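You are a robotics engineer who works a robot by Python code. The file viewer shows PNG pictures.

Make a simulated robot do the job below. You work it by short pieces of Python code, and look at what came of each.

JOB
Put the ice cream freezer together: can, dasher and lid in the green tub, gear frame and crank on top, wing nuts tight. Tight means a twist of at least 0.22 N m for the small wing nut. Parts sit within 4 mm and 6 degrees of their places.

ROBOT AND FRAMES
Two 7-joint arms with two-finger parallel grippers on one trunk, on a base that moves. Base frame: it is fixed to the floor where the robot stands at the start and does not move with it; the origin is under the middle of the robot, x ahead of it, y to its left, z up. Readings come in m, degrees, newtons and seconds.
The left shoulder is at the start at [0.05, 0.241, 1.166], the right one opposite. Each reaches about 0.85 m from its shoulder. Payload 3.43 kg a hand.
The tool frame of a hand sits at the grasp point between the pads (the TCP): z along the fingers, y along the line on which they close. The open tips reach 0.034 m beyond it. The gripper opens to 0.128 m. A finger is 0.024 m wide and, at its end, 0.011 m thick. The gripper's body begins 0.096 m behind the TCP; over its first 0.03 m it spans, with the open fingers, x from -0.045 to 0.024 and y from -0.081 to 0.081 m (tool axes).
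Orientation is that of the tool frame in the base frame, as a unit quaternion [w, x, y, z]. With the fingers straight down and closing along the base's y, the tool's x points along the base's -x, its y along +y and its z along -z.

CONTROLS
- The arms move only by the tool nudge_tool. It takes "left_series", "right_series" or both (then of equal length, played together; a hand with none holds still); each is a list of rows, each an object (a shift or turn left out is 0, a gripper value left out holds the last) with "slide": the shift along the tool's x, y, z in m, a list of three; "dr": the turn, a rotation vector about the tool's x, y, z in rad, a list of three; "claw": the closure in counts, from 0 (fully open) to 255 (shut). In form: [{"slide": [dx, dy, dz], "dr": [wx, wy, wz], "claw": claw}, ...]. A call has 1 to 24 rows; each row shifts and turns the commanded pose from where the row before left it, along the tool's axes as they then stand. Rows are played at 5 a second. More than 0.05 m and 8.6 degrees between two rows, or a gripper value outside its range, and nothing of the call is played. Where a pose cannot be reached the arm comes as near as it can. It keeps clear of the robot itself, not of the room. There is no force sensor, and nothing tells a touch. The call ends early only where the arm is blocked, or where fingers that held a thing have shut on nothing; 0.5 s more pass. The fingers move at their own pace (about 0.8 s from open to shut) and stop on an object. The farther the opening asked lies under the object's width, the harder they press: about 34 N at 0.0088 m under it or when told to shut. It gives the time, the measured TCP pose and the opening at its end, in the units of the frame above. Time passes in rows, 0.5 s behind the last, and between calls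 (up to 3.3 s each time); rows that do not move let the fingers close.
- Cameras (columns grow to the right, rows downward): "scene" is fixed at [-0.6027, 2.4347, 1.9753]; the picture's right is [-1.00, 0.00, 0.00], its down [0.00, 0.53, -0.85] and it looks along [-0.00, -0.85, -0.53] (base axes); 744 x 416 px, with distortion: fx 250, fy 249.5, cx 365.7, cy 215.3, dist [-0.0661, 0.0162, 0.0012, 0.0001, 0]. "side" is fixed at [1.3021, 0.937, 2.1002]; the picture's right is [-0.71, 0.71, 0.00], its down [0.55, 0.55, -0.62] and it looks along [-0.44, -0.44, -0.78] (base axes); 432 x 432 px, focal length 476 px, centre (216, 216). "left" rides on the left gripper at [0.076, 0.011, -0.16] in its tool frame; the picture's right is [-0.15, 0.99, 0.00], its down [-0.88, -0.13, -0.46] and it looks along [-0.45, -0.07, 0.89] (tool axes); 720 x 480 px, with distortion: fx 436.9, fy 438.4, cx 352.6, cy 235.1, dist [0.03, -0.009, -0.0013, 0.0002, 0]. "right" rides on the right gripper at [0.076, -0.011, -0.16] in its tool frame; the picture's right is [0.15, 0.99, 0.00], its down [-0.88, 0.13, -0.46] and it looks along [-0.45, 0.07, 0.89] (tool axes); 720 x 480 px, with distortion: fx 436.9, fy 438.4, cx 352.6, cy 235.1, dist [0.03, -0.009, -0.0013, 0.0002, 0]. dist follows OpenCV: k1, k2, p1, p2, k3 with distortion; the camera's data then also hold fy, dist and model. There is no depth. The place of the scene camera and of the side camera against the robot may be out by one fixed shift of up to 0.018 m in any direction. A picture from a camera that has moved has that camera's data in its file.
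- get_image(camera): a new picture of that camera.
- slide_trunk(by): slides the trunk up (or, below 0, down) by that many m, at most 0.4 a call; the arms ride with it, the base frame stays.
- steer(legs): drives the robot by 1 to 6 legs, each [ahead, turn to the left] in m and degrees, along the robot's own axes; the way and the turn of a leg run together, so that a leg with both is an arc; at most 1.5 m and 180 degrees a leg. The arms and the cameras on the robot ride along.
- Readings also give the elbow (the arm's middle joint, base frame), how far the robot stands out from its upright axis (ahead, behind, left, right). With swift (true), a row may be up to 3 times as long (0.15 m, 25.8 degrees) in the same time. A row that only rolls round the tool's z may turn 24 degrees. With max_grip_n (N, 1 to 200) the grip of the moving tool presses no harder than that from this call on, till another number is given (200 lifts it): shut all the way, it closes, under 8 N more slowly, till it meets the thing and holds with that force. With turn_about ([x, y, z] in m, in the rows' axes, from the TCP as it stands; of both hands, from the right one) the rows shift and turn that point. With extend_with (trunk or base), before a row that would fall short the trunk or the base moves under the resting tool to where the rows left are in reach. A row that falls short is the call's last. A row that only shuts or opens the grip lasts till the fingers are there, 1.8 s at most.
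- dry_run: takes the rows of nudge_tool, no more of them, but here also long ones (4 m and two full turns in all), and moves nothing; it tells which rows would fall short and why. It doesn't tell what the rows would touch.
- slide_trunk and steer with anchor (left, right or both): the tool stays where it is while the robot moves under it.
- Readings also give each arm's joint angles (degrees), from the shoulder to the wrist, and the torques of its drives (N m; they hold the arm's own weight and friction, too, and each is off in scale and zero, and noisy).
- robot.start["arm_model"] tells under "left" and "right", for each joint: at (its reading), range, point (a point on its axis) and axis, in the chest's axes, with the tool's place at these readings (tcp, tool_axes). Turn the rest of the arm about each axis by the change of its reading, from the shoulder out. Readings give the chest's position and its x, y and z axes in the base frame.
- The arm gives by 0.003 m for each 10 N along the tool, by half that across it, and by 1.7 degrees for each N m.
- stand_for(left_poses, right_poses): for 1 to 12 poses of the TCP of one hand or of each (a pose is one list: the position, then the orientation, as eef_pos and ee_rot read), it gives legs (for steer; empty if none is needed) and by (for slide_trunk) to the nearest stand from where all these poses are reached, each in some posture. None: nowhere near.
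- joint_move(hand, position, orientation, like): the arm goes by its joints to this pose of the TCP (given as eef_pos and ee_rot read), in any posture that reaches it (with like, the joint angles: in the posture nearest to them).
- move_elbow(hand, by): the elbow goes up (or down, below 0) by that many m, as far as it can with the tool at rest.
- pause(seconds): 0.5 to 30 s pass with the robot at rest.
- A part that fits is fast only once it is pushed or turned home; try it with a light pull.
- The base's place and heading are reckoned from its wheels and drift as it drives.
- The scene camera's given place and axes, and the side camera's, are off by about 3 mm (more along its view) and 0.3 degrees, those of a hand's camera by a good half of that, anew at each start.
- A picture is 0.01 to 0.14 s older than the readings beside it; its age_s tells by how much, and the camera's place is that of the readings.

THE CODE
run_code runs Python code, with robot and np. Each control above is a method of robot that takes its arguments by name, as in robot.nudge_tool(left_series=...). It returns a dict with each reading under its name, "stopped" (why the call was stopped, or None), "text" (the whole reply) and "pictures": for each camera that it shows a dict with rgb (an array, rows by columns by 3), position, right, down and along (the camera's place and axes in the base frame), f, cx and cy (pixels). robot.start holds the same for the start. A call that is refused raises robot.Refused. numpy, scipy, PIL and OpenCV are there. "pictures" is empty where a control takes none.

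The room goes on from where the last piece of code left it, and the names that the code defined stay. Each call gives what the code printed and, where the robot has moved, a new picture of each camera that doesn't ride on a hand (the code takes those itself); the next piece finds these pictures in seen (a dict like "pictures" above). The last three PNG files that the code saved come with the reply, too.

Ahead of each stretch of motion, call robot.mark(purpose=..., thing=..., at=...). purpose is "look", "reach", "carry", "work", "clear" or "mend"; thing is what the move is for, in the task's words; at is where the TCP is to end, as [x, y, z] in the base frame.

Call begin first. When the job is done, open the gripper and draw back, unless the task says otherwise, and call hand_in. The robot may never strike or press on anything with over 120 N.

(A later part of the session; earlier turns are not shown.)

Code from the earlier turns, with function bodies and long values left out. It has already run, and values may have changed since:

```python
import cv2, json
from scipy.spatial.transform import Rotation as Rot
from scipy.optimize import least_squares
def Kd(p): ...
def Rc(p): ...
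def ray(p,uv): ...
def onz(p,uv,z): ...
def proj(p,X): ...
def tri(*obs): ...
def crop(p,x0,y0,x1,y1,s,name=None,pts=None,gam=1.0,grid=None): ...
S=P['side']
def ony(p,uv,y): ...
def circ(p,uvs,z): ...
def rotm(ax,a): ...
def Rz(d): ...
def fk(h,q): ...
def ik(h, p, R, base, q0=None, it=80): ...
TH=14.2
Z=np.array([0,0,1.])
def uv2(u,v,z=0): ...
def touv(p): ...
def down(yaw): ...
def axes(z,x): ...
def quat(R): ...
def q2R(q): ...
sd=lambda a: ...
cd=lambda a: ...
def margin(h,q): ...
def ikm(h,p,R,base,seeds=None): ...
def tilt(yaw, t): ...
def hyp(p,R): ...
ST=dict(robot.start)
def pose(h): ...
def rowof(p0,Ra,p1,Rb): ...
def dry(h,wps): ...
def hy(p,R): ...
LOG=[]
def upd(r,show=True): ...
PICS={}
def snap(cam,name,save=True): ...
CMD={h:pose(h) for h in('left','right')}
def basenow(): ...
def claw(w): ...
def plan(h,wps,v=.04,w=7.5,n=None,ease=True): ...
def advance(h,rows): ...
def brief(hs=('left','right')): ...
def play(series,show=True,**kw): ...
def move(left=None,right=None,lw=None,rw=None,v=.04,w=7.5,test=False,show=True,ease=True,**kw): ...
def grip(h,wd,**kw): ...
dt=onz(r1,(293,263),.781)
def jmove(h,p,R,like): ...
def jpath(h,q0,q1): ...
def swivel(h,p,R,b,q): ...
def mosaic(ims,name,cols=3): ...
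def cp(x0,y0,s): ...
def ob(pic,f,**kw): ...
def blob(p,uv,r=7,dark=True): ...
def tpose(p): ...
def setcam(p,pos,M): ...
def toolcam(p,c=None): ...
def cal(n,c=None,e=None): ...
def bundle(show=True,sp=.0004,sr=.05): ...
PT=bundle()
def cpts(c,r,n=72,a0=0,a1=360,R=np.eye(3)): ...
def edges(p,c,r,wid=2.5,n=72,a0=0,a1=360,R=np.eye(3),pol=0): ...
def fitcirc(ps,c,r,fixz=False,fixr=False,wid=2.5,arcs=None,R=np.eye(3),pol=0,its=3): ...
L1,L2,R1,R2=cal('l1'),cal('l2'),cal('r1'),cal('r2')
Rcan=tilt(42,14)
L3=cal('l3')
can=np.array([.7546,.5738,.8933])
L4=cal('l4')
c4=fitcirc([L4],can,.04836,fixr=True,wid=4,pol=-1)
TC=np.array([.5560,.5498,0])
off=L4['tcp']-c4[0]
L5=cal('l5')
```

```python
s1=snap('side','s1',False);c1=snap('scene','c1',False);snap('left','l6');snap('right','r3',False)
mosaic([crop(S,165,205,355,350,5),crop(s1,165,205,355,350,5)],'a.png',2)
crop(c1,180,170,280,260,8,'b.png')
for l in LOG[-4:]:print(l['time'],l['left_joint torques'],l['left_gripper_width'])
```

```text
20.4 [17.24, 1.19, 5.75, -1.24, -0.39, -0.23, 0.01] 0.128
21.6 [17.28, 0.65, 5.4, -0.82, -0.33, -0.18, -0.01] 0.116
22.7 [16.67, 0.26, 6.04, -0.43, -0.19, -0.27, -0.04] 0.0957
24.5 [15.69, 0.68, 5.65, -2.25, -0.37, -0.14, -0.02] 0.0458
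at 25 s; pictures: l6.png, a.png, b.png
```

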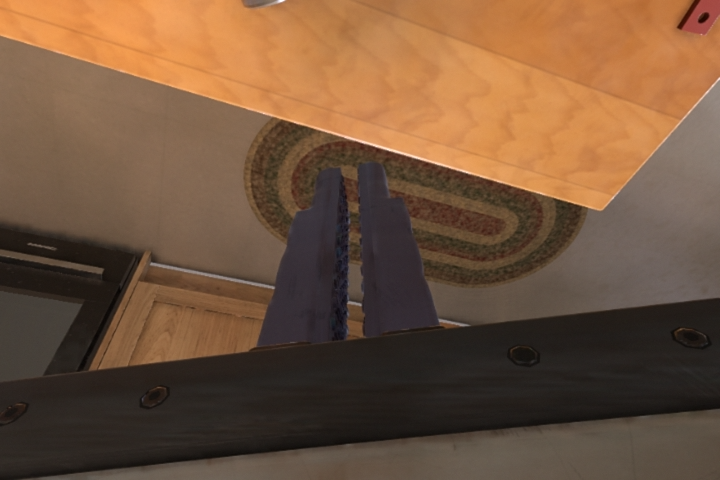

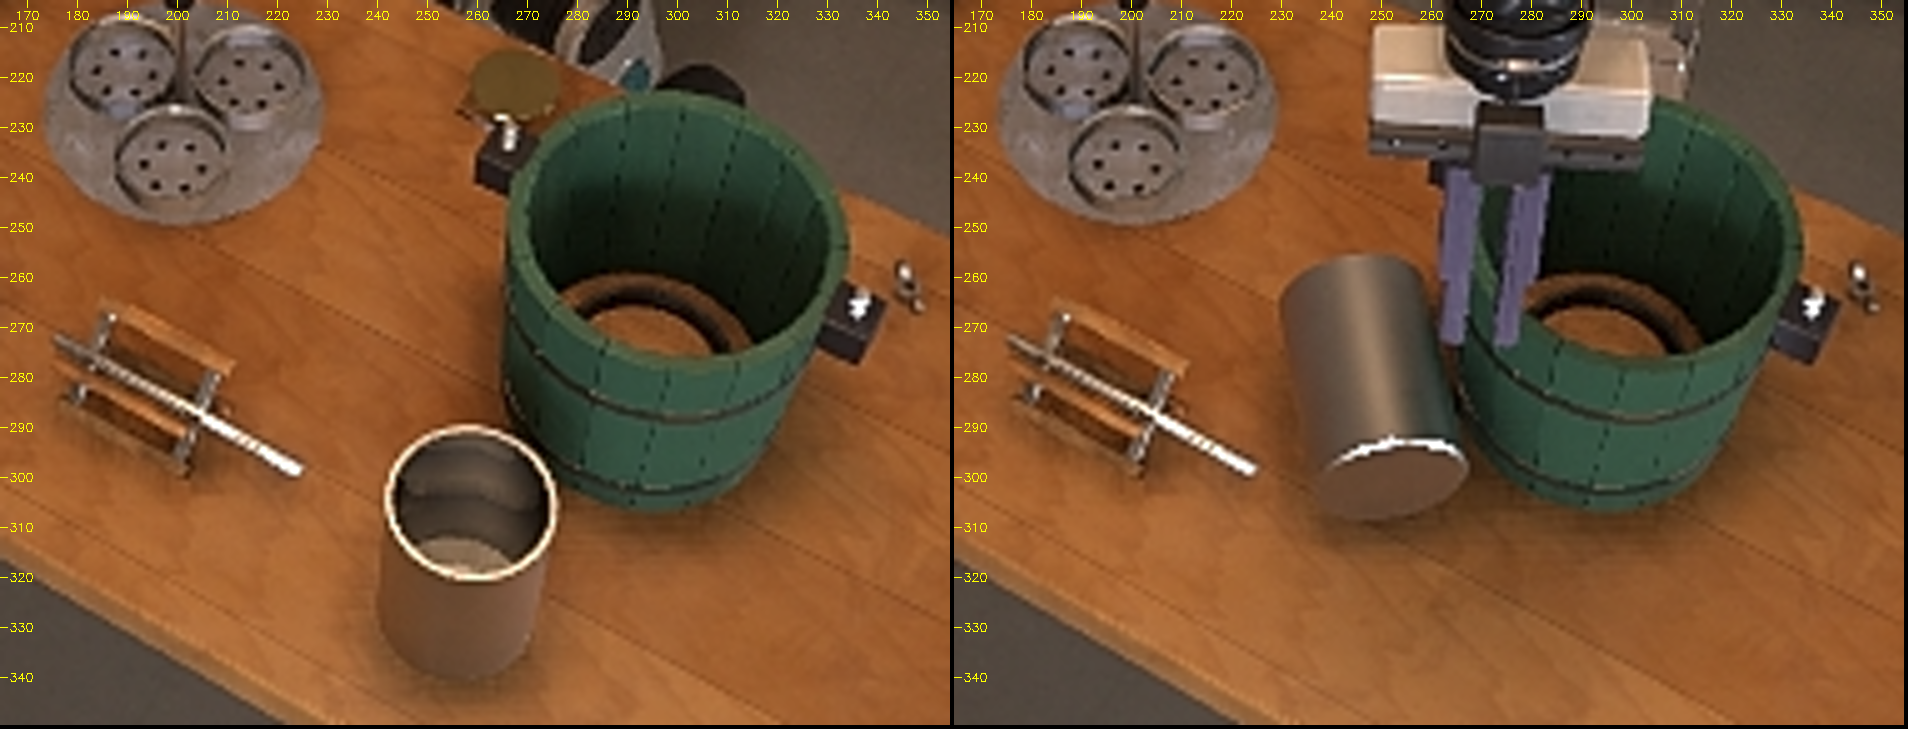

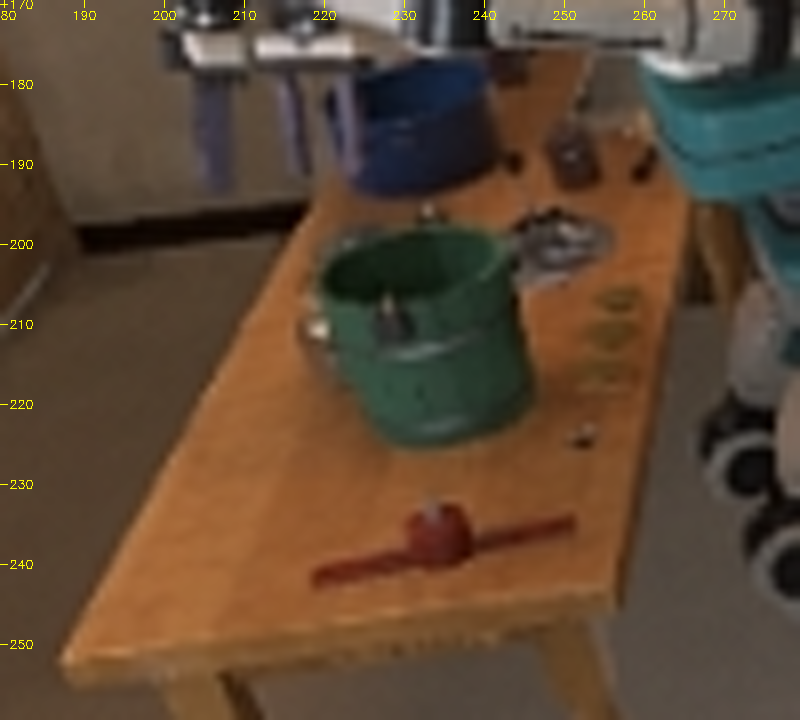

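```python
so={'sR':(266.6,229.8),'sL':(337.2,263.3),'nutL':(346.3,261.6),'sq':(391.7,306.0),'lid':(143.1,263.1)}
Xs=np.array([PT[k] for k in so]+[[.7542,.5739,.892]]);us=np.array(list(so.values())+[(258.7,304.8)])
def sidecam(x,p=S): return setcam(p,S['position']+x[:3],Rot.from_rotvec(x[3:]).as_matrix()@Rc(S))
def fitside(Xs,us):
    return least_squares(lambda x:np.r_[(proj(sidecam(x),Xs)-us).ravel()/.3,x[:3]/.02,x[3:]/.02],np.zeros(6),x_scale=.01)
s=fitside(Xs,us);
hk=['h0','h2','h3','h4','h5']
hu=[blob(S,proj(sidecam(s.x),PT[k]),2.5) for k in hk]
Xs=np.r_[Xs,[PT[k] for k in hk]];us=np.r_[us,hu]
s=fitside(Xs,us);SX=s.x;print(SX,np.round(s.fun*.3,2))
S1=sidecam(SX,s1)
g=lambda X,Y:cp(165,205,5)(X-954,Y)
ZT=.755
bot=np.array([g(1315,484),g(1345,453),g(1405,439),g(1452,447),g(1468,468),g(1440,503),g(1375,521),g(1328,508)])
top=np.array([g(1281,300),g(1305,269),g(1360,254),g(1405,260)])
def canR(a): return axes([cd(a),sd(a),0],Z)
def res(x):
    c=np.array([x[0],x[1],ZT+.048]);R=canR(x[2]);o=[]
    for cc,pp in((c,bot),(c+R[:,2]*.137,top)):
        q=proj(S1,cpts(cc,.048,1440,R=R));o+=list(np.linalg.norm(q[None]-pp[:,None],axis=2).min(1))
    return np.array(o)
c0=onz(S1,g(1391,480),ZT+.048)
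s=least_squares(res,[c0[0],c0[1],232],x_scale=[.01,.01,5],diff_step=1e-3);print(s.x,s.fun)
cb=np.array([*s.x[:2],ZT+.048]);ca=canR(s.x[2])[:,2];cm=cb+ca*.137
print(cb,cm,'dist axis-tub',np.cross(ca,TC-cb)[2],'along',(TC-cb)@ca,'dasher',np.cross(ca,dt-cb)[2],(dt-cb)@ca,'stud',np.cross(ca,PT['sR']-cb)[2],(PT['sR']-cb)@ca)
crop(s1,215,240,285,320,10,'a.png',pts=proj(S1,np.r_[cpts(cb,.048,R=canR(s.x[2])),cpts(cm,.048,R=canR(s.x[2]))]))
crop(PICS['l6'],220,0,320,30,8,'b.png',pts=proj(cal('l6'),cpts(cb,.048,R=canR(s.x[2]))))
d=np.abs(s1['rgb'].astype(int)-S['rgb']).astype(np.uint8);crop(np.clip(d.astype(int)*4,0,255).astype(np.uint8),0,140,432,370,3,'c.png')
```

```text
[-0.017   0.0124 -0.0052  0.0007  0.0088  0.0144] [ 0.07 -0.26  0.06 -0.46 -0.21  0.39  0.01 -0.24  0.36 -0.26 -0.09  0.84  0.1   0.15 -0.1  -0.09  0.02  0.04  0.02  0.07 -0.24 -0.21 -0.25  0.19
 -0.08  0.01  0.13  0.22]
[  0.7175   0.5206 233.2741] [0.1608 0.5764 0.431  0.2152 0.1622 0.0778 0.31   0.6301 0.0881 0.1404 0.6637 0.8095]
[0.7175 0.5206 0.803 ] [0.6356 0.4108 0.803 ] dist axis-tub -0.14691641435487235 along 0.07323670616947299 dasher 0.08267697347563246 0.013826075841355458 stud -0.05932704472592113 0.14267106704584706
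at 25 s; pictures: a.png, b.png, c.png
```

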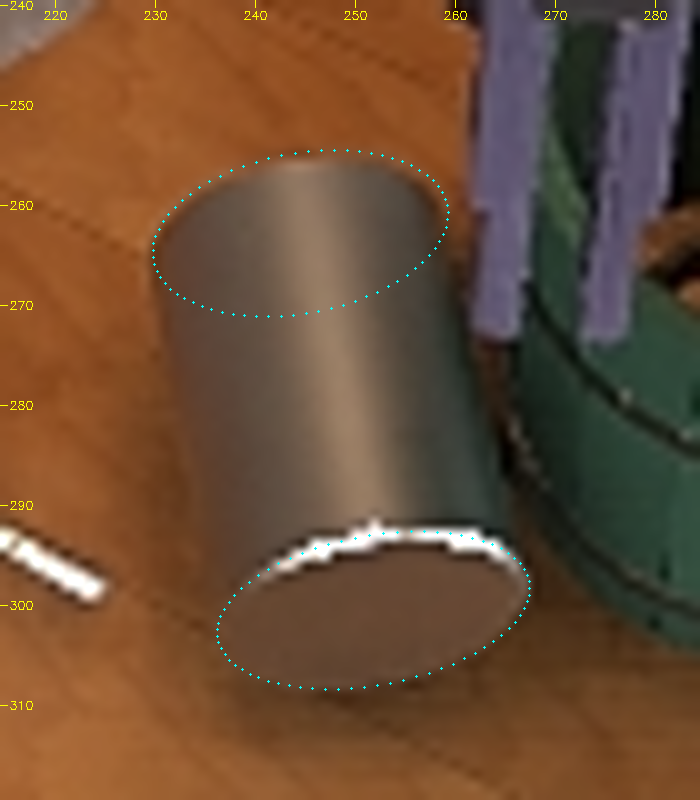

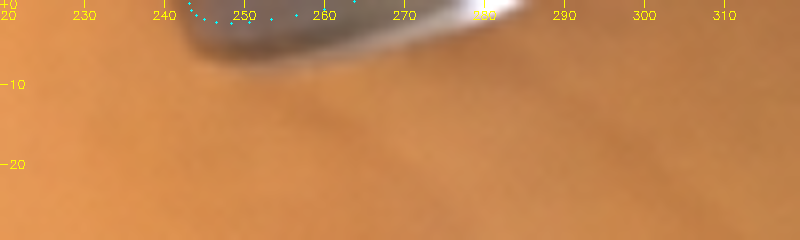

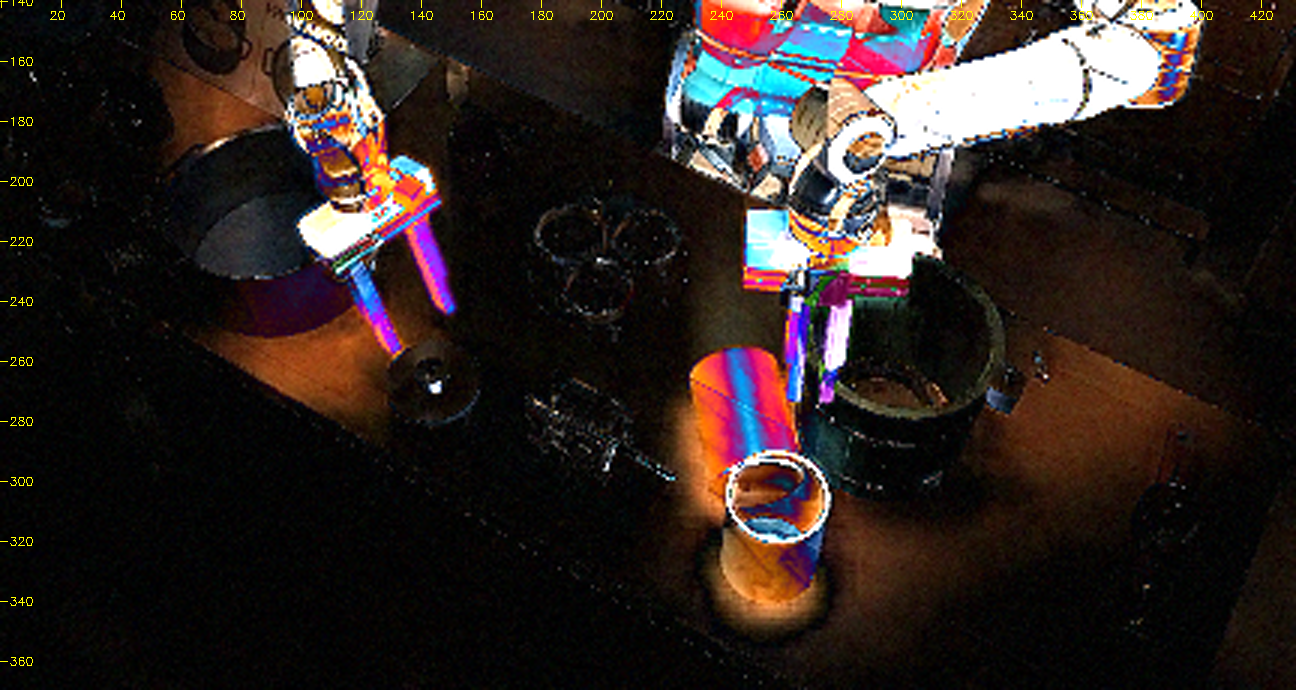

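```python
b=basenow();lat=np.cross(Z,ca)
knob=onz(S1,(200.5,202),.895);print('knob',knob,(knob-cb)@ca,(knob-cb)@lat, 'rack centre',onz(S1,(201.5,226),.76))
def Rpin(p): return axes(-ca*cd(p)-Z*sd(p),-lat)
def segd(a,b_,c):
    t=np.clip((c-a)@(b_-a)/((b_-a)@(b_-a)),0,1);return np.linalg.norm(a+t*(b_-a)-c)
def world(pts,b): return pts@Rz(b[2]).T+[b[0],b[1],b[3]]
q=np.array(ST['right_joint angles'])
for al,z,p in[(.17,.95,65),(.178,.88,40),(.178,.85,20),(.178,.85,10),(.178,.85,0),(.112,.85,0)]:
    tp=cb+ca*al;tp[2]=z
    q,e=ik('right',tp,Rpin(p),b,q);W=world(fk('right',q)[2],b)
    print(al,z,p,np.round(q),round(e,4),'elbow',W[3],'wrist',fk('right',q)[2][5],'knob d',segd(W[3],W[5],knob))
tp=cb+ca*.178;tp[2]=.85
for k,qq,el in swivel('right',tp,Rpin(5),b,q)[::2]:
    W=world(fk('right',qq)[2],b);print(np.round(qq),W[3],segd(W[3],W[5],knob))
print(dry('right',[([*(cb+ca*.17)[:2],.95],Rpin(65)),([*tp[:2],.88],Rpin(40)),(tp,Rpin(20)),(tp,Rpin(10)),(tp,Rpin(5)),(tp,Rpin(0)),(tp-ca*.066,Rpin(0))]))
t,R=tpose(PICS['l6'])
crop(s1,235,165,320,285,9,'a.png',gam=.7,pts=proj(S1,[t+R@np.array([x,y,z]) for x in(-.024,) for y in(-.068,.068) for z in(-.096,-.126,-.16)]))
crop(s1,85,150,165,265,9,'b.png',gam=.7,pts=proj(S1,[cal('r3')['position']]))
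```

```text
knob [0.6147 0.1825 0.895 ] 0.33252832053479325 0.11982312412505526 rack centre [0.612  0.1801 0.76  ]
0.17 0.95 65 [  97.   24.  -97.  124. -112.   78.   -8.] 0.0 elbow [0.7371 0.067  1.2003] wrist [ 0.3112 -0.0537 -0.0034] knob d 0.28428253683737414
0.178 0.88 40 [  92.   19. -125.  135. -162.   81.   25.] 0.0144 elbow [0.7325 0.0936 1.1671] wrist [ 0.2281 -0.086  -0.1354] knob d 0.17766147600625973
0.178 0.85 20 [ 100.  -21. -145.  128. -162.   99.   76.] 0.0825 elbow [0.611  0.2601 1.2015] wrist [ 0.1629 -0.0484 -0.2022] knob d 0.1981292027935953
0.178 0.85 10 [  94.  -21. -145.  124. -162.  110.   80.] 0.1114 elbow [0.6118 0.2618 1.1686] wrist [ 0.1562 -0.0331 -0.224 ] knob d 0.1937365119634195
0.178 0.85 0 [  87.  -21. -145.  117. -162.  113.   82.] 0.1528 elbow [0.6104 0.2609 1.1356] wrist [ 0.1542 -0.0141 -0.2485] knob d 0.18567009698789436
0.112 0.85 0 [  90.  -21. -145.  109. -162.  107.   79.] 0.1388 elbow [0.6115 0.2616 1.1522] wrist [ 0.2036  0.0081 -0.2534] knob d 0.1886926144853365
right hand would fall short: row 3, 4, 5, 6, 7 (row 3: joint 3, 5 at its end (1 is at the shoulder); short by 0.023 m and 15.0 degrees; the last pose is in reach with the trunk moved by -0.05 m; with extend_with the robot looks for a place from which the rows are in reach)
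at 25 s; pictures: scene, side, a.png, b.png
```

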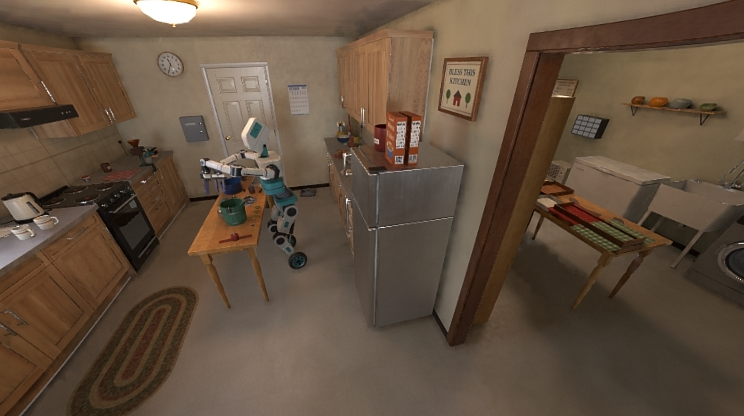

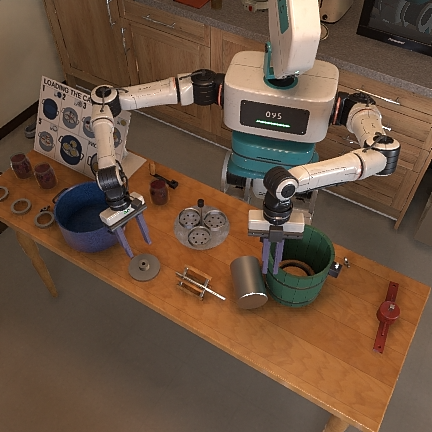

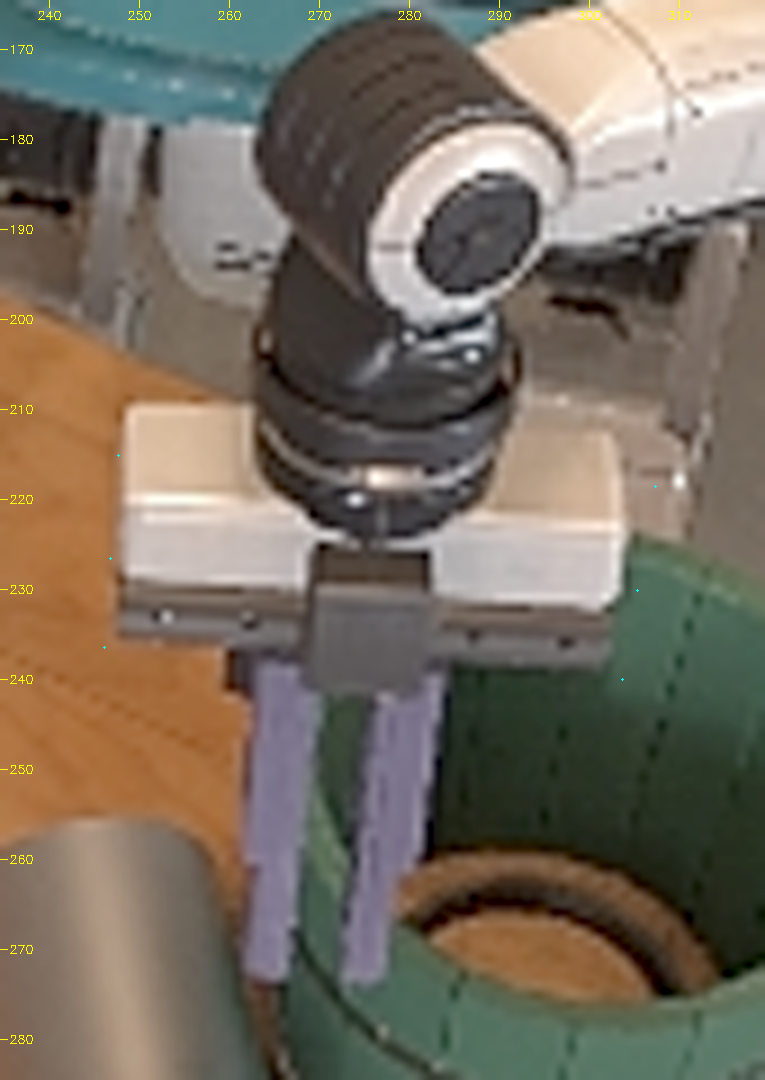

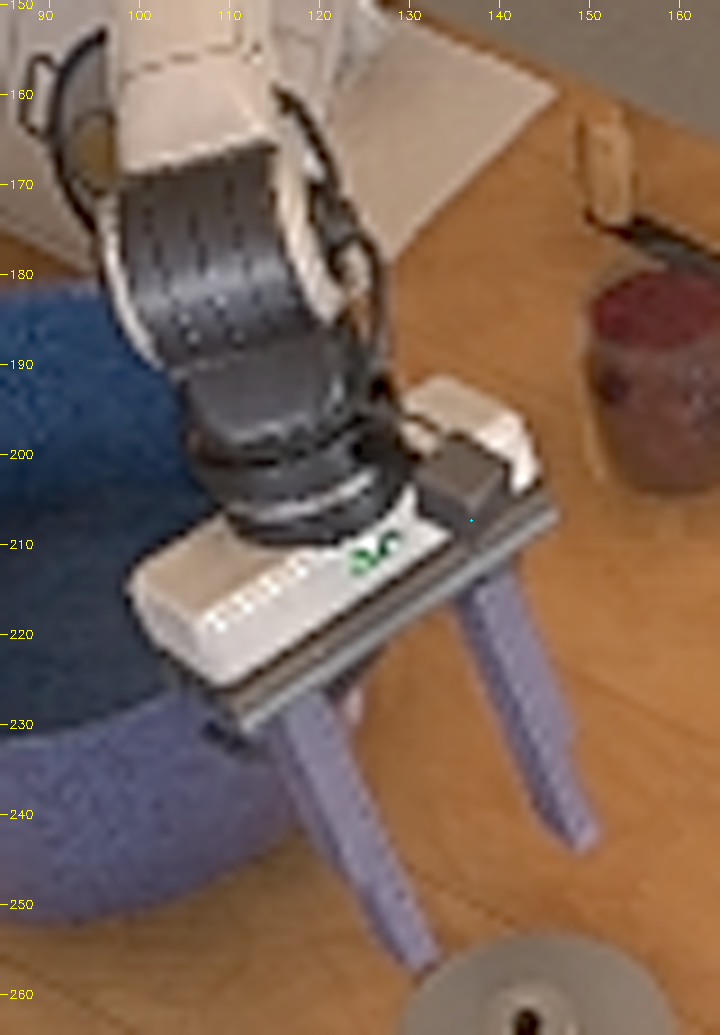

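```python
for al,z,p in[(.17,.95,65),(.178,.88,40),(.178,.85,20),(.178,.85,5),(.112,.85,5)]:
    tp=cb+ca*al;tp[2]=z
    q,e=ik('right',tp,Rpin(p),b,[25,35,-60,110,-130,65,0]);print(al,z,p,e)
    for k,qq,el in swivel('right',tp,Rpin(p),b,q)[::2]:
        W=world(fk('right',qq)[2],b);print('   ',np.round(qq),W[3],round(segd(W[3],W[5],knob),3))
```

```text
0.17 0.95 65 4.868658832964681e-05
    [  58.   17.  -61.  124. -133.  110.  -28.] [0.696  0.0818 1.0179] 0.171
    [  71.   22.  -73.  124. -124.  100.  -20.] [0.7244 0.0708 1.077 ] 0.22
    [  78.   24.  -79.  124. -121.   95.  -16.] [0.7331 0.0676 1.1088] 0.241
    [  92.   25.  -92.  124. -114.   83.  -10.] [0.739  0.0659 1.1745] 0.275
    [ 106.   23. -105.  124. -109.   71.   -5.] [0.7292 0.0707 1.2406] 0.295
    [ 119.   18. -117.  124. -104.   57.   -1.] [0.7026 0.0824 1.3041] 0.301
    [ 131.   10. -129.  124.  -99.   43.    3.] [0.6588 0.101  1.3602] 0.301
    [ 142.    0. -138.  124.  -94.   28.    6.] [0.5993 0.1259 1.402 ] 0.301
    [ 151.  -11. -145.  124.  -86.   13.    6.] [0.5318 0.1539 1.423 ] 0.301
0.178 0.88 40 0.01565136073108598
0.178 0.85 20 0.08248657753683737
0.178 0.85 5 0.12930743590199503
0.112 0.85 5 0.12320935506616959
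at 25 s; pictures: none, as the robot has not moved
```

```python
def canpt(al,la,z): p=cb+ca*al+lat*la;p[2]=z;return p
hd=np.degrees(np.arctan2(ca[1],ca[0]));Rg=tilt(hd,-38);zt=Rg[:,2]
hov=canpt(.165,.02,.87)-zt*.02
q=np.array(ST['right_joint angles'])
seq=[(hov,Rg),(canpt(.14,.008,.803)-zt*.02,Rg),(canpt(.098,.025,.803)-zt*.01,Rg),([.65,.36,.87],tilt(hd-15,0)),([.66,.36,.88],tilt(hd-50,30)),([.66,.36,.853],tilt(hd-85,52)),([.66,.36,.87],tilt(hd-60,0))]
for p,R in seq:
    q,e=ik('right',p,R,b,q);print(np.round(q),round(e,4))
print(dry('right',[([.76,.27,.96],tilt(-108,-28))]+seq))
robot.mark(purpose='mend',thing='can',at=list(hov))
move(left=[([.60,.72,1.07],tilt(75,-5)),([.53,.78,1.02],tilt(TH+90,-20))],right=[([.76,.27,.96],tilt(-108,-28)),(hov,Rg)],rw=.128,lw=.04,test=True)
```

```text
[  77.   32. -100.  133. -148.   81.   86.] 0.0
[  71.   27. -106.  121. -156.   74.   87.] 0.0
[  72.   26. -104.  111. -152.   66.   82.] 0.0
[ 86.  23. -96. 101. -95.  83.  72.] 0.0
[ 81.  23. -92.  76. -67.  88.  80.] 0.0
[ 66.  38. -84.  81. -54.  69.  91.] 0.0
[  91.   23. -102.  100.  -91.   78.  116.] 0.0
every row is in reach
DRY 11 every row is in reach
at 25 s; pictures: scene, side
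```

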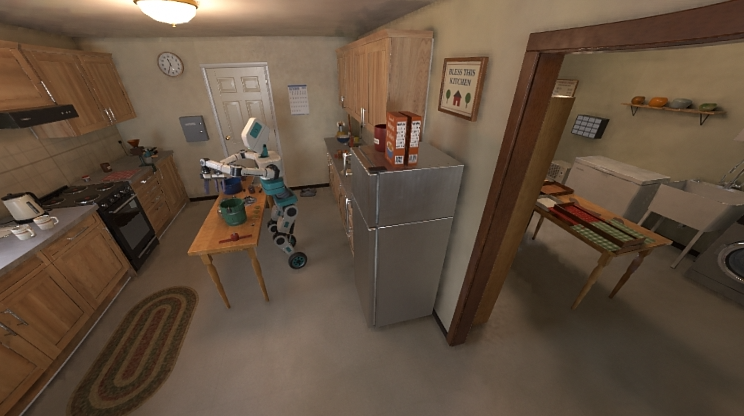

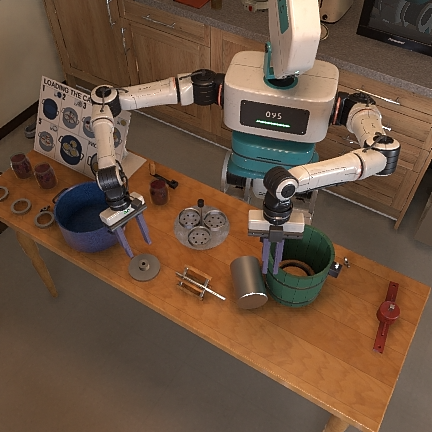

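```python
hov=canpt(.168,.025,.87)-zt*.02
move(left=[([.60,.72,1.07],tilt(75,-5)),([.53,.78,1.03],tilt(TH+90,-20))],right=[([.76,.27,.96],tilt(-108,-28)),(hov,Rg)],rw=.128,lw=.04)
snap('left','l7');snap('right','r4');R4=cal('r4');L7=cal('l7')
print(R4['tcp']-CMD['right'][0])
crop(R4,0,0,720,400,2,'a.png',pts=proj(R4,np.r_[cpts(cb,.048,R=canR(hd)),cpts(cm,.048,R=canR(hd)),[PT[k] for k in('sR','eRn','eRf','k1','k2','k3')]]))
```

```text
left t 27.4 pos [0.5296 0.7802 1.031 ] err mm [-0.4  0.2  1. ] rot err [-0.   -0.28  0.13] w 0.04 
   q [100.6, 48.4, -92.1, 56.0, -67.2, 101.5, -96.4] tq [15.04, -1.76, 5.6, 0.0, 0.27, 0.05, -0.02] elbow [0.249, 0.7188, 1.2073] chest [0.2636, 0.1851, 1.1673]
right t 27.4 pos [0.6291 0.3601 0.8886] err mm [-0.7 -1.1  2.8] rot err [ 0.08 -0.25  0.13] w 0.128 
   q [77.1, 33.1, -99.4, 134.2, -147.4, 81.6, 85.5] tq [10.29, 0.83, 6.53, 1.79, -0.52, -0.15, -0.04] elbow [0.7349, 0.0183, 1.0999] chest [0.2636, 0.1851, 1.1673]
[ 0.     -0.0003  0.0009]
at 27 s; pictures: scene, side, l7.png, r4.png, a.png
```

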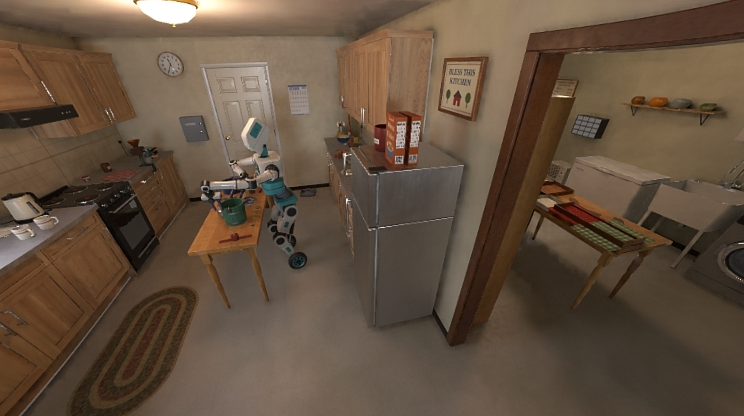

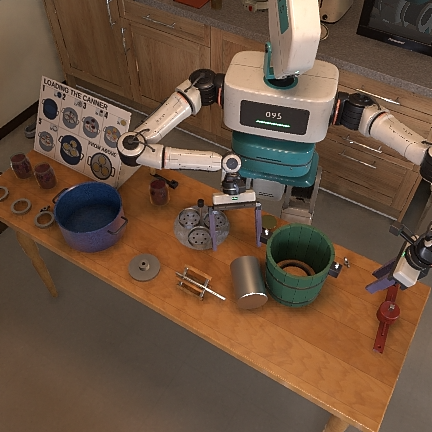

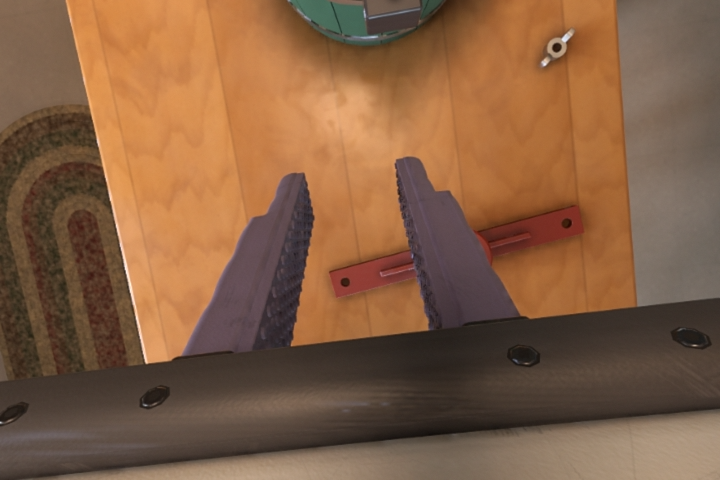

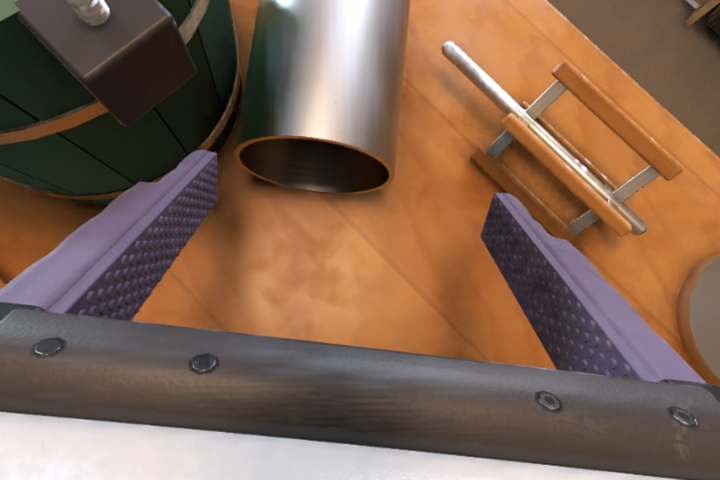

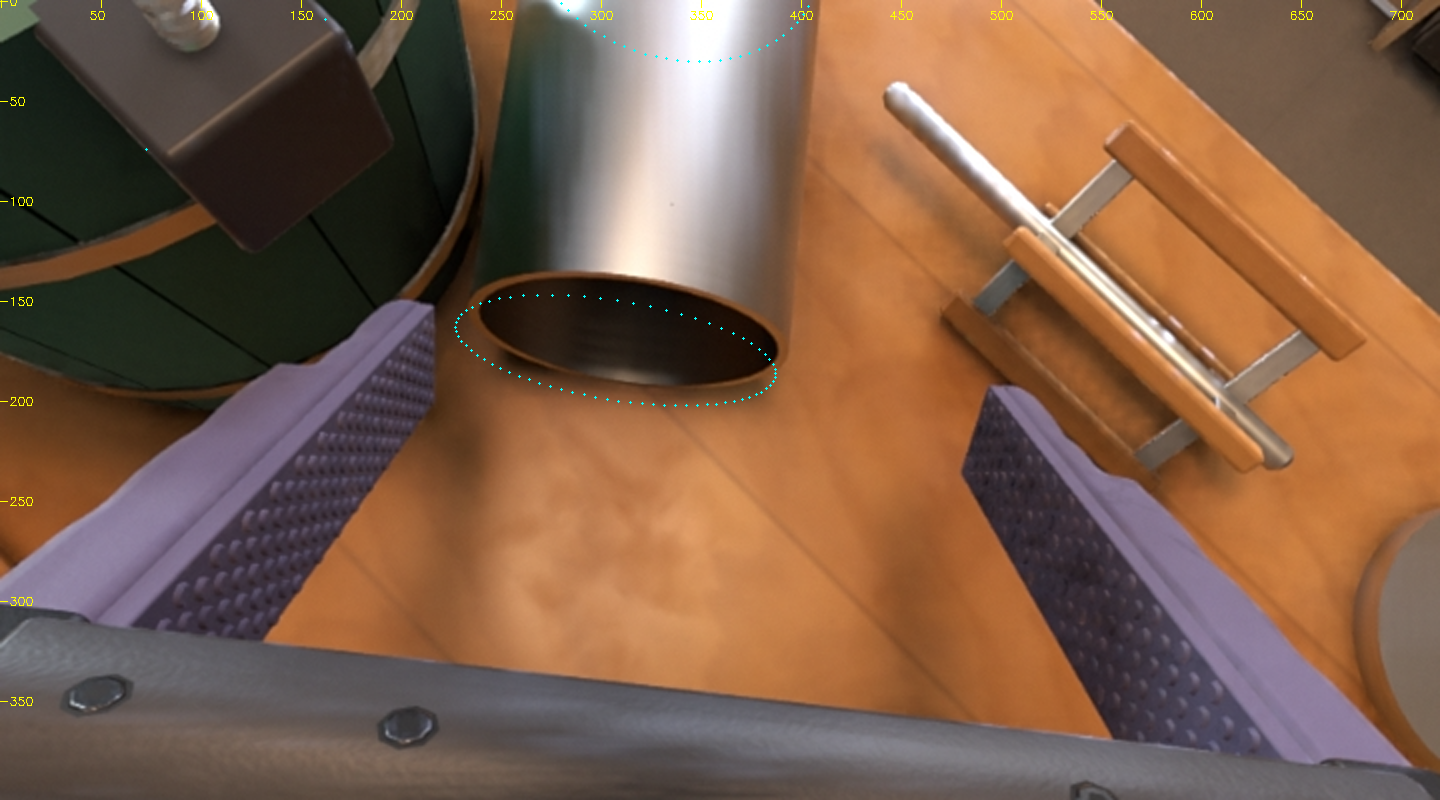

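```python
p=snap('right','r4b',False);print(p['position']-PICS['r4']['position'],cv2.phaseCorrelate(p['rgb'][:140].mean(2),PICS['r4']['rgb'][:140].mean(2)))
PICS['r4']=p;R4=cal('r4')
s2=snap('side','s2',False)
for nm,(x0,y0,x1,y1) in dict(tub=(275,225,345,305),can=(228,252,262,312),rack=(120,245,165,290)).items():
    print(nm,cv2.phaseCorrelate(s1['rgb'][y0:y1,x0:x1].mean(2) if nm=='can' else S['rgb'][y0:y1,x0:x1].mean(2),s2['rgb'][y0:y1,x0:x1].mean(2)))
crop(R4,0,0,260,220,5,'a.png',gam=.6,pts=proj(R4,[PT[k] for k in('sR','eRn','eRf')]))
crop(R4,430,20,720,360,4,'b.png',gam=.8,pts=proj(R4,cpts([.8663,.1785,.7734],.05143)))
crop(L7,280,0,620,320,4,'c.png',gam=.8,pts=proj(L7,[PT[k] for k in('nutL','eLn','sq')]))
m=fitcirc([R4],cm-ca*.007+lat*.004,.048,fixr=True,R=canR(hd),wid=3);print(m,(m[0]-cb)@ca,(m[0]-cb)@lat)
```

```text
[0. 0. 0.] ((0.009988649354056633, 0.00031382418956127367), 0.9973024381511494)
tub ((0.03263761285077038, 0.03751252217901424), 1.0261576956024119)
can ((-0.00763178002636522, -0.08911346607574089), 0.8952956870283741)
rack ((1.0257453107131624, 0.416938451354234), 0.7460502625441265)
(array([0.6434, 0.4153, 0.8002]), 0.048, 0.5, [51]) 0.12871435827005764 0.003564819075229066
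at 27 s; pictures: a.png, b.png, c.png
```

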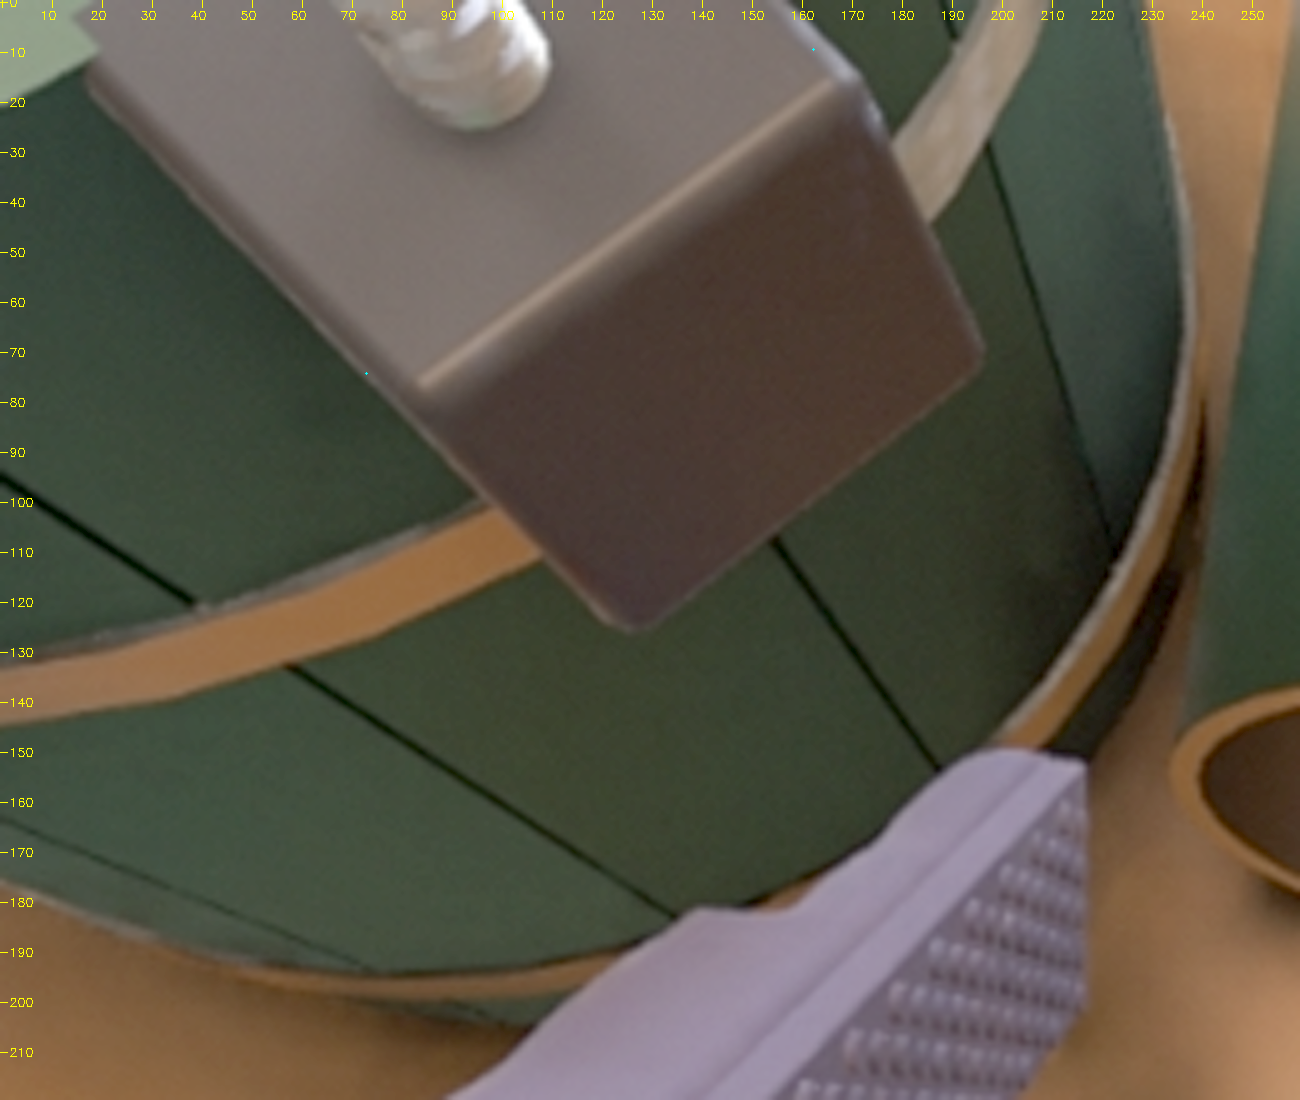

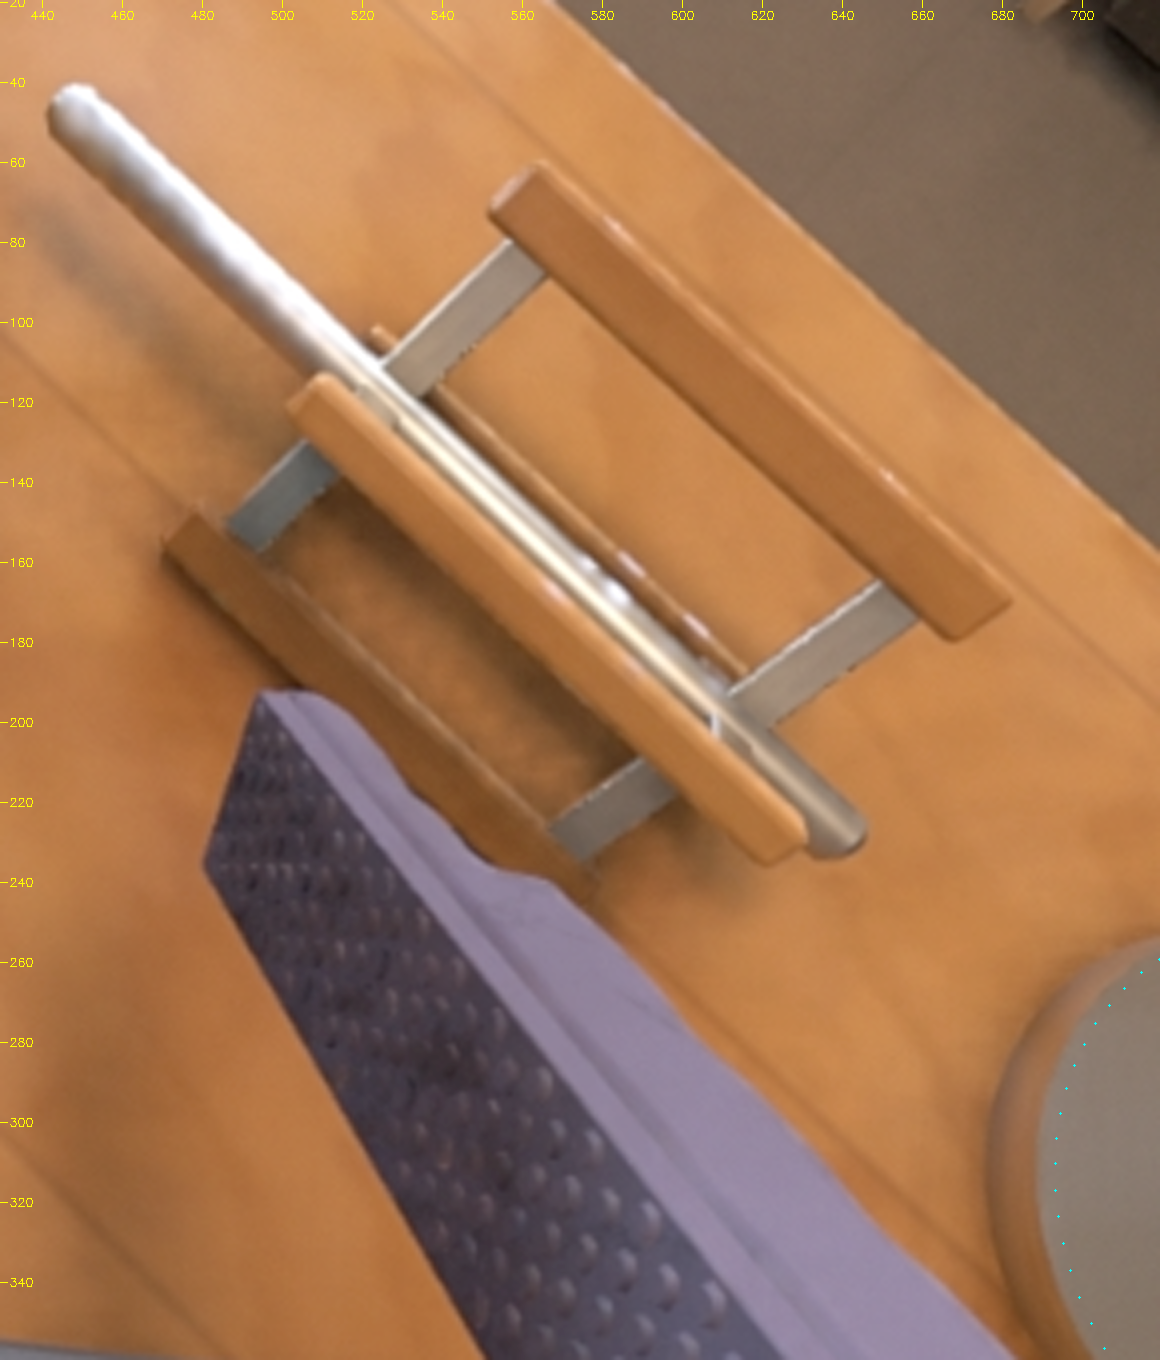

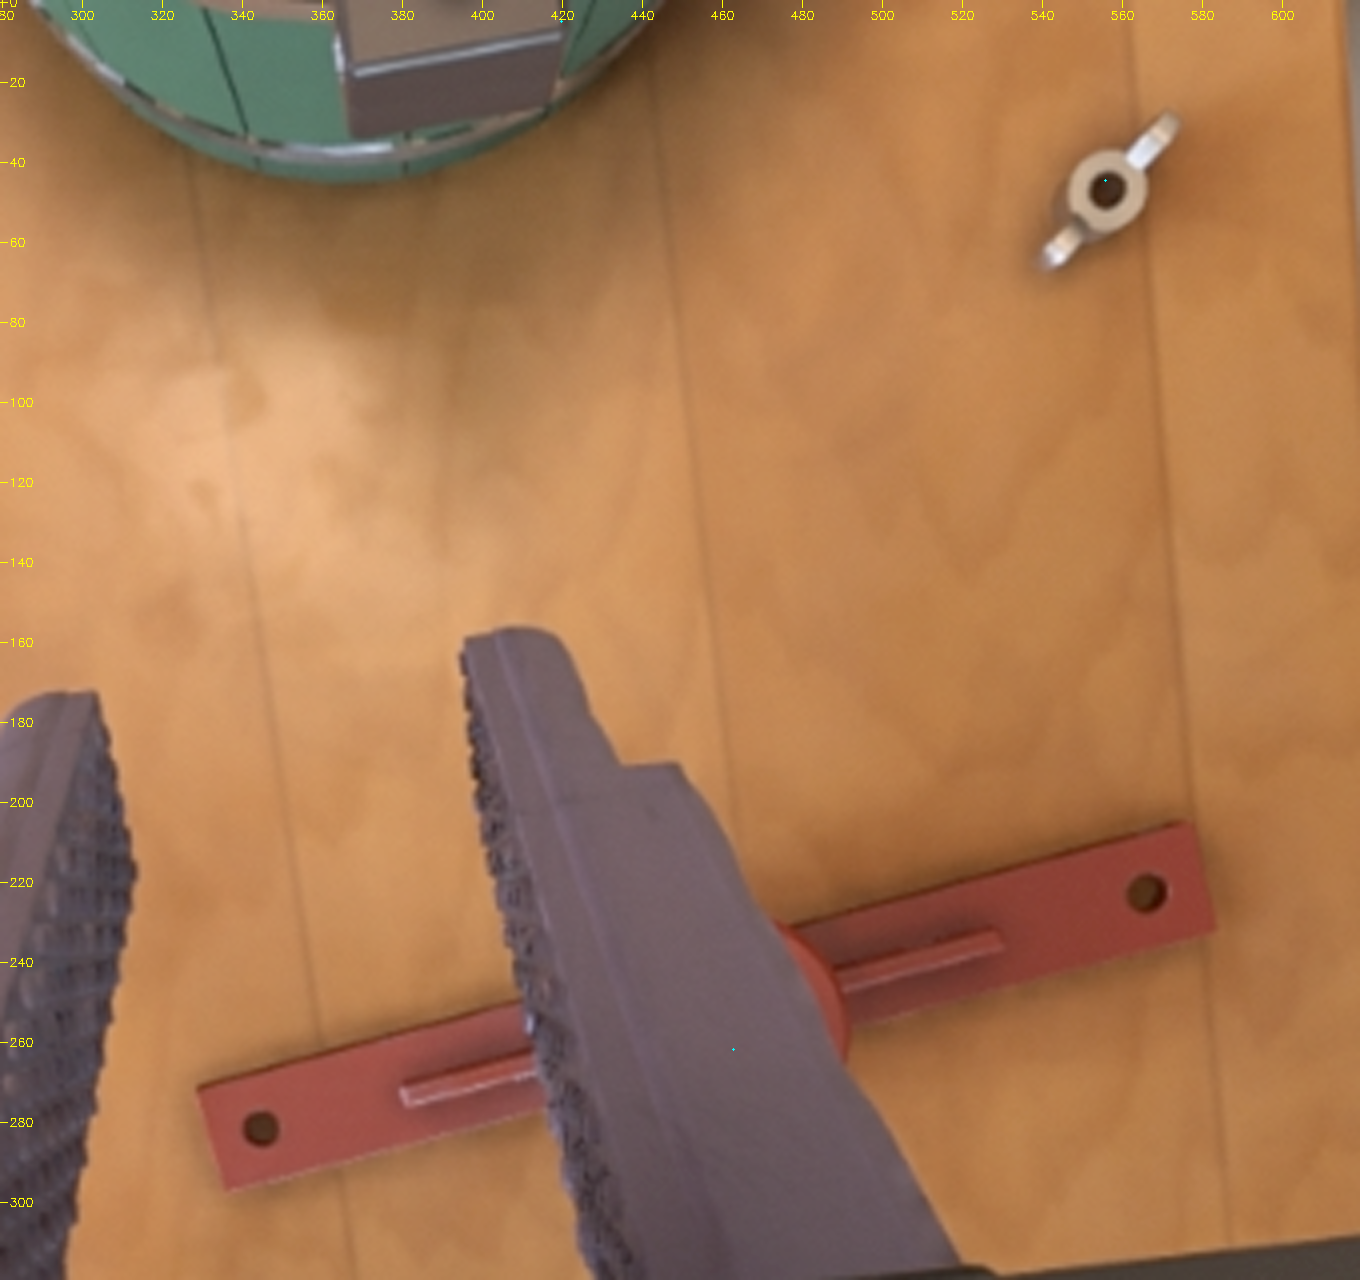

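```python
best=None
for a in np.arange(229,239,.5):
    m=fitcirc([R4],[.6434,.4153,.8002],.048,fixr=True,R=canR(a),wid=2)
    if best is None or m[2]<best[1][2]:best=(a,m)
print(best)
# silhouette lines
for uv in [(256,0),(238,130),(409.5,0),(395,160)]:
    v=ray(R4,uv);o=R4['position']
    for a in (232,234,236):
        d=np.array([cd(a),sd(a),0]);n=np.cross(v,d);n/=np.linalg.norm(n);print(round((best[1][0]-o)@n,4),end=' ')
    print()
hoop=[(240.5,80),(231,117),(208,149),(140,184.5),(80,200),(0,181)]
for z in(.78,.785,.79,.795):print(z,circ(R4,hoop,z))
dtop=onz(R4,(447,47),.78);print(dtop,(dtop-cb)@ca,(dtop-cb)@lat)
bl=onz(R4,(470,156),.755);print(bl,(bl-cb)@ca,(bl-cb)@lat)
for uv in [(82,79),(171,15)]:
    e=onz(R4,uv,.9415);print(e,(e-cb)@ca,(e-cb)@lat)
e=onz(R4,(82,79),.9415);print([ (z,onz(R4,(126,127),z)) for z in(.91,.915,.92)])
```

```text
(np.float64(233.0), (array([0.6432, 0.4154, 0.8002]), 0.048, 0.46, [49]))
-0.0541 -0.0508 -0.0474 
-0.0496 -0.0491 -0.0486 
0.0437 0.0479 0.052 
0.0477 0.0481 0.0484 
0.78 (array([0.5552, 0.5596]), np.float64(0.0986), np.float64(0.00148))
0.785 (array([0.556 , 0.5556]), np.float64(0.0968), np.float64(0.00145))
0.79 (array([0.5567, 0.5516]), np.float64(0.0951), np.float64(0.00143))
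0.795 (array([0.5575, 0.5477]), np.float64(0.0933), np.float64(0.0014))
[0.7746 0.4567 0.78  ] 0.01711179829858576 0.08393755143417987
[0.7585 0.3829 0.755 ] 0.08591374689948619 0.11520551002408531
[0.574  0.4258 0.9415] 0.16186900805977364 -0.0583913525026063
[0.6037 0.4333 0.9415] 0.13808259886631838 -0.03898379074448198
[(0.91, array([0.5732, 0.4266, 0.91  ])), (0.915, array([0.574 , 0.4236, 0.915 ])), (0.92, array([0.5748, 0.4207, 0.92  ]))]
at 27 s; pictures: none, as the robot has not moved
```

```python
Rg=tilt(234.3,-38);zt=Rg[:,2]
robot.mark(purpose='mend',thing='can',at=list(canpt(.095,.025,.80)-zt*.01))
move(right=[(canpt(.147,.0172,.82)-zt*.02,Rg),(canpt(.1295,.017,.7995)-zt*.02,Rg,.015)],v=.025)
move(right=[(canpt(.1295,.026,.7995)-zt*.02,Rg)],v=.003,rw=.101)
snap('right','r5');R5=cal('r5');print(R5['tcp']-CMD['right'][0])
```

```text
right t 28.9 pos [0.6445 0.395  0.8174] err mm [-2.  -1.7  2.1] rot err [-0.15 -0.13  0.01] w 0.128 
   q [70.8, 28.6, -104.2, 120.3, -155.3, 72.0, 84.1] tq [10.88, 0.78, 6.96, 2.07, -0.65, -0.21, 0.11] elbow [0.728, 0.0379, 1.0704] chest [0.2648, 0.1868, 1.1664]
right t 30.1 pos [0.653  0.3894 0.8175] err mm [-0.8 -1.9  2.2] rot err [-0.15 -0.13  0.01] w 0.1008 
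   q [70.9, 30.2, -104.3, 120.4, -155.3, 70.7, 83.3] tq [11.22, 0.82, 6.55, 2.22, -0.58, -0.15, 0.06] elbow [0.7296, 0.0291, 1.0694] chest [0.2649, 0.1868, 1.1664]
[-0.0004 -0.0001  0.0003]
at 30 s; pictures: scene, side, r5.png
```

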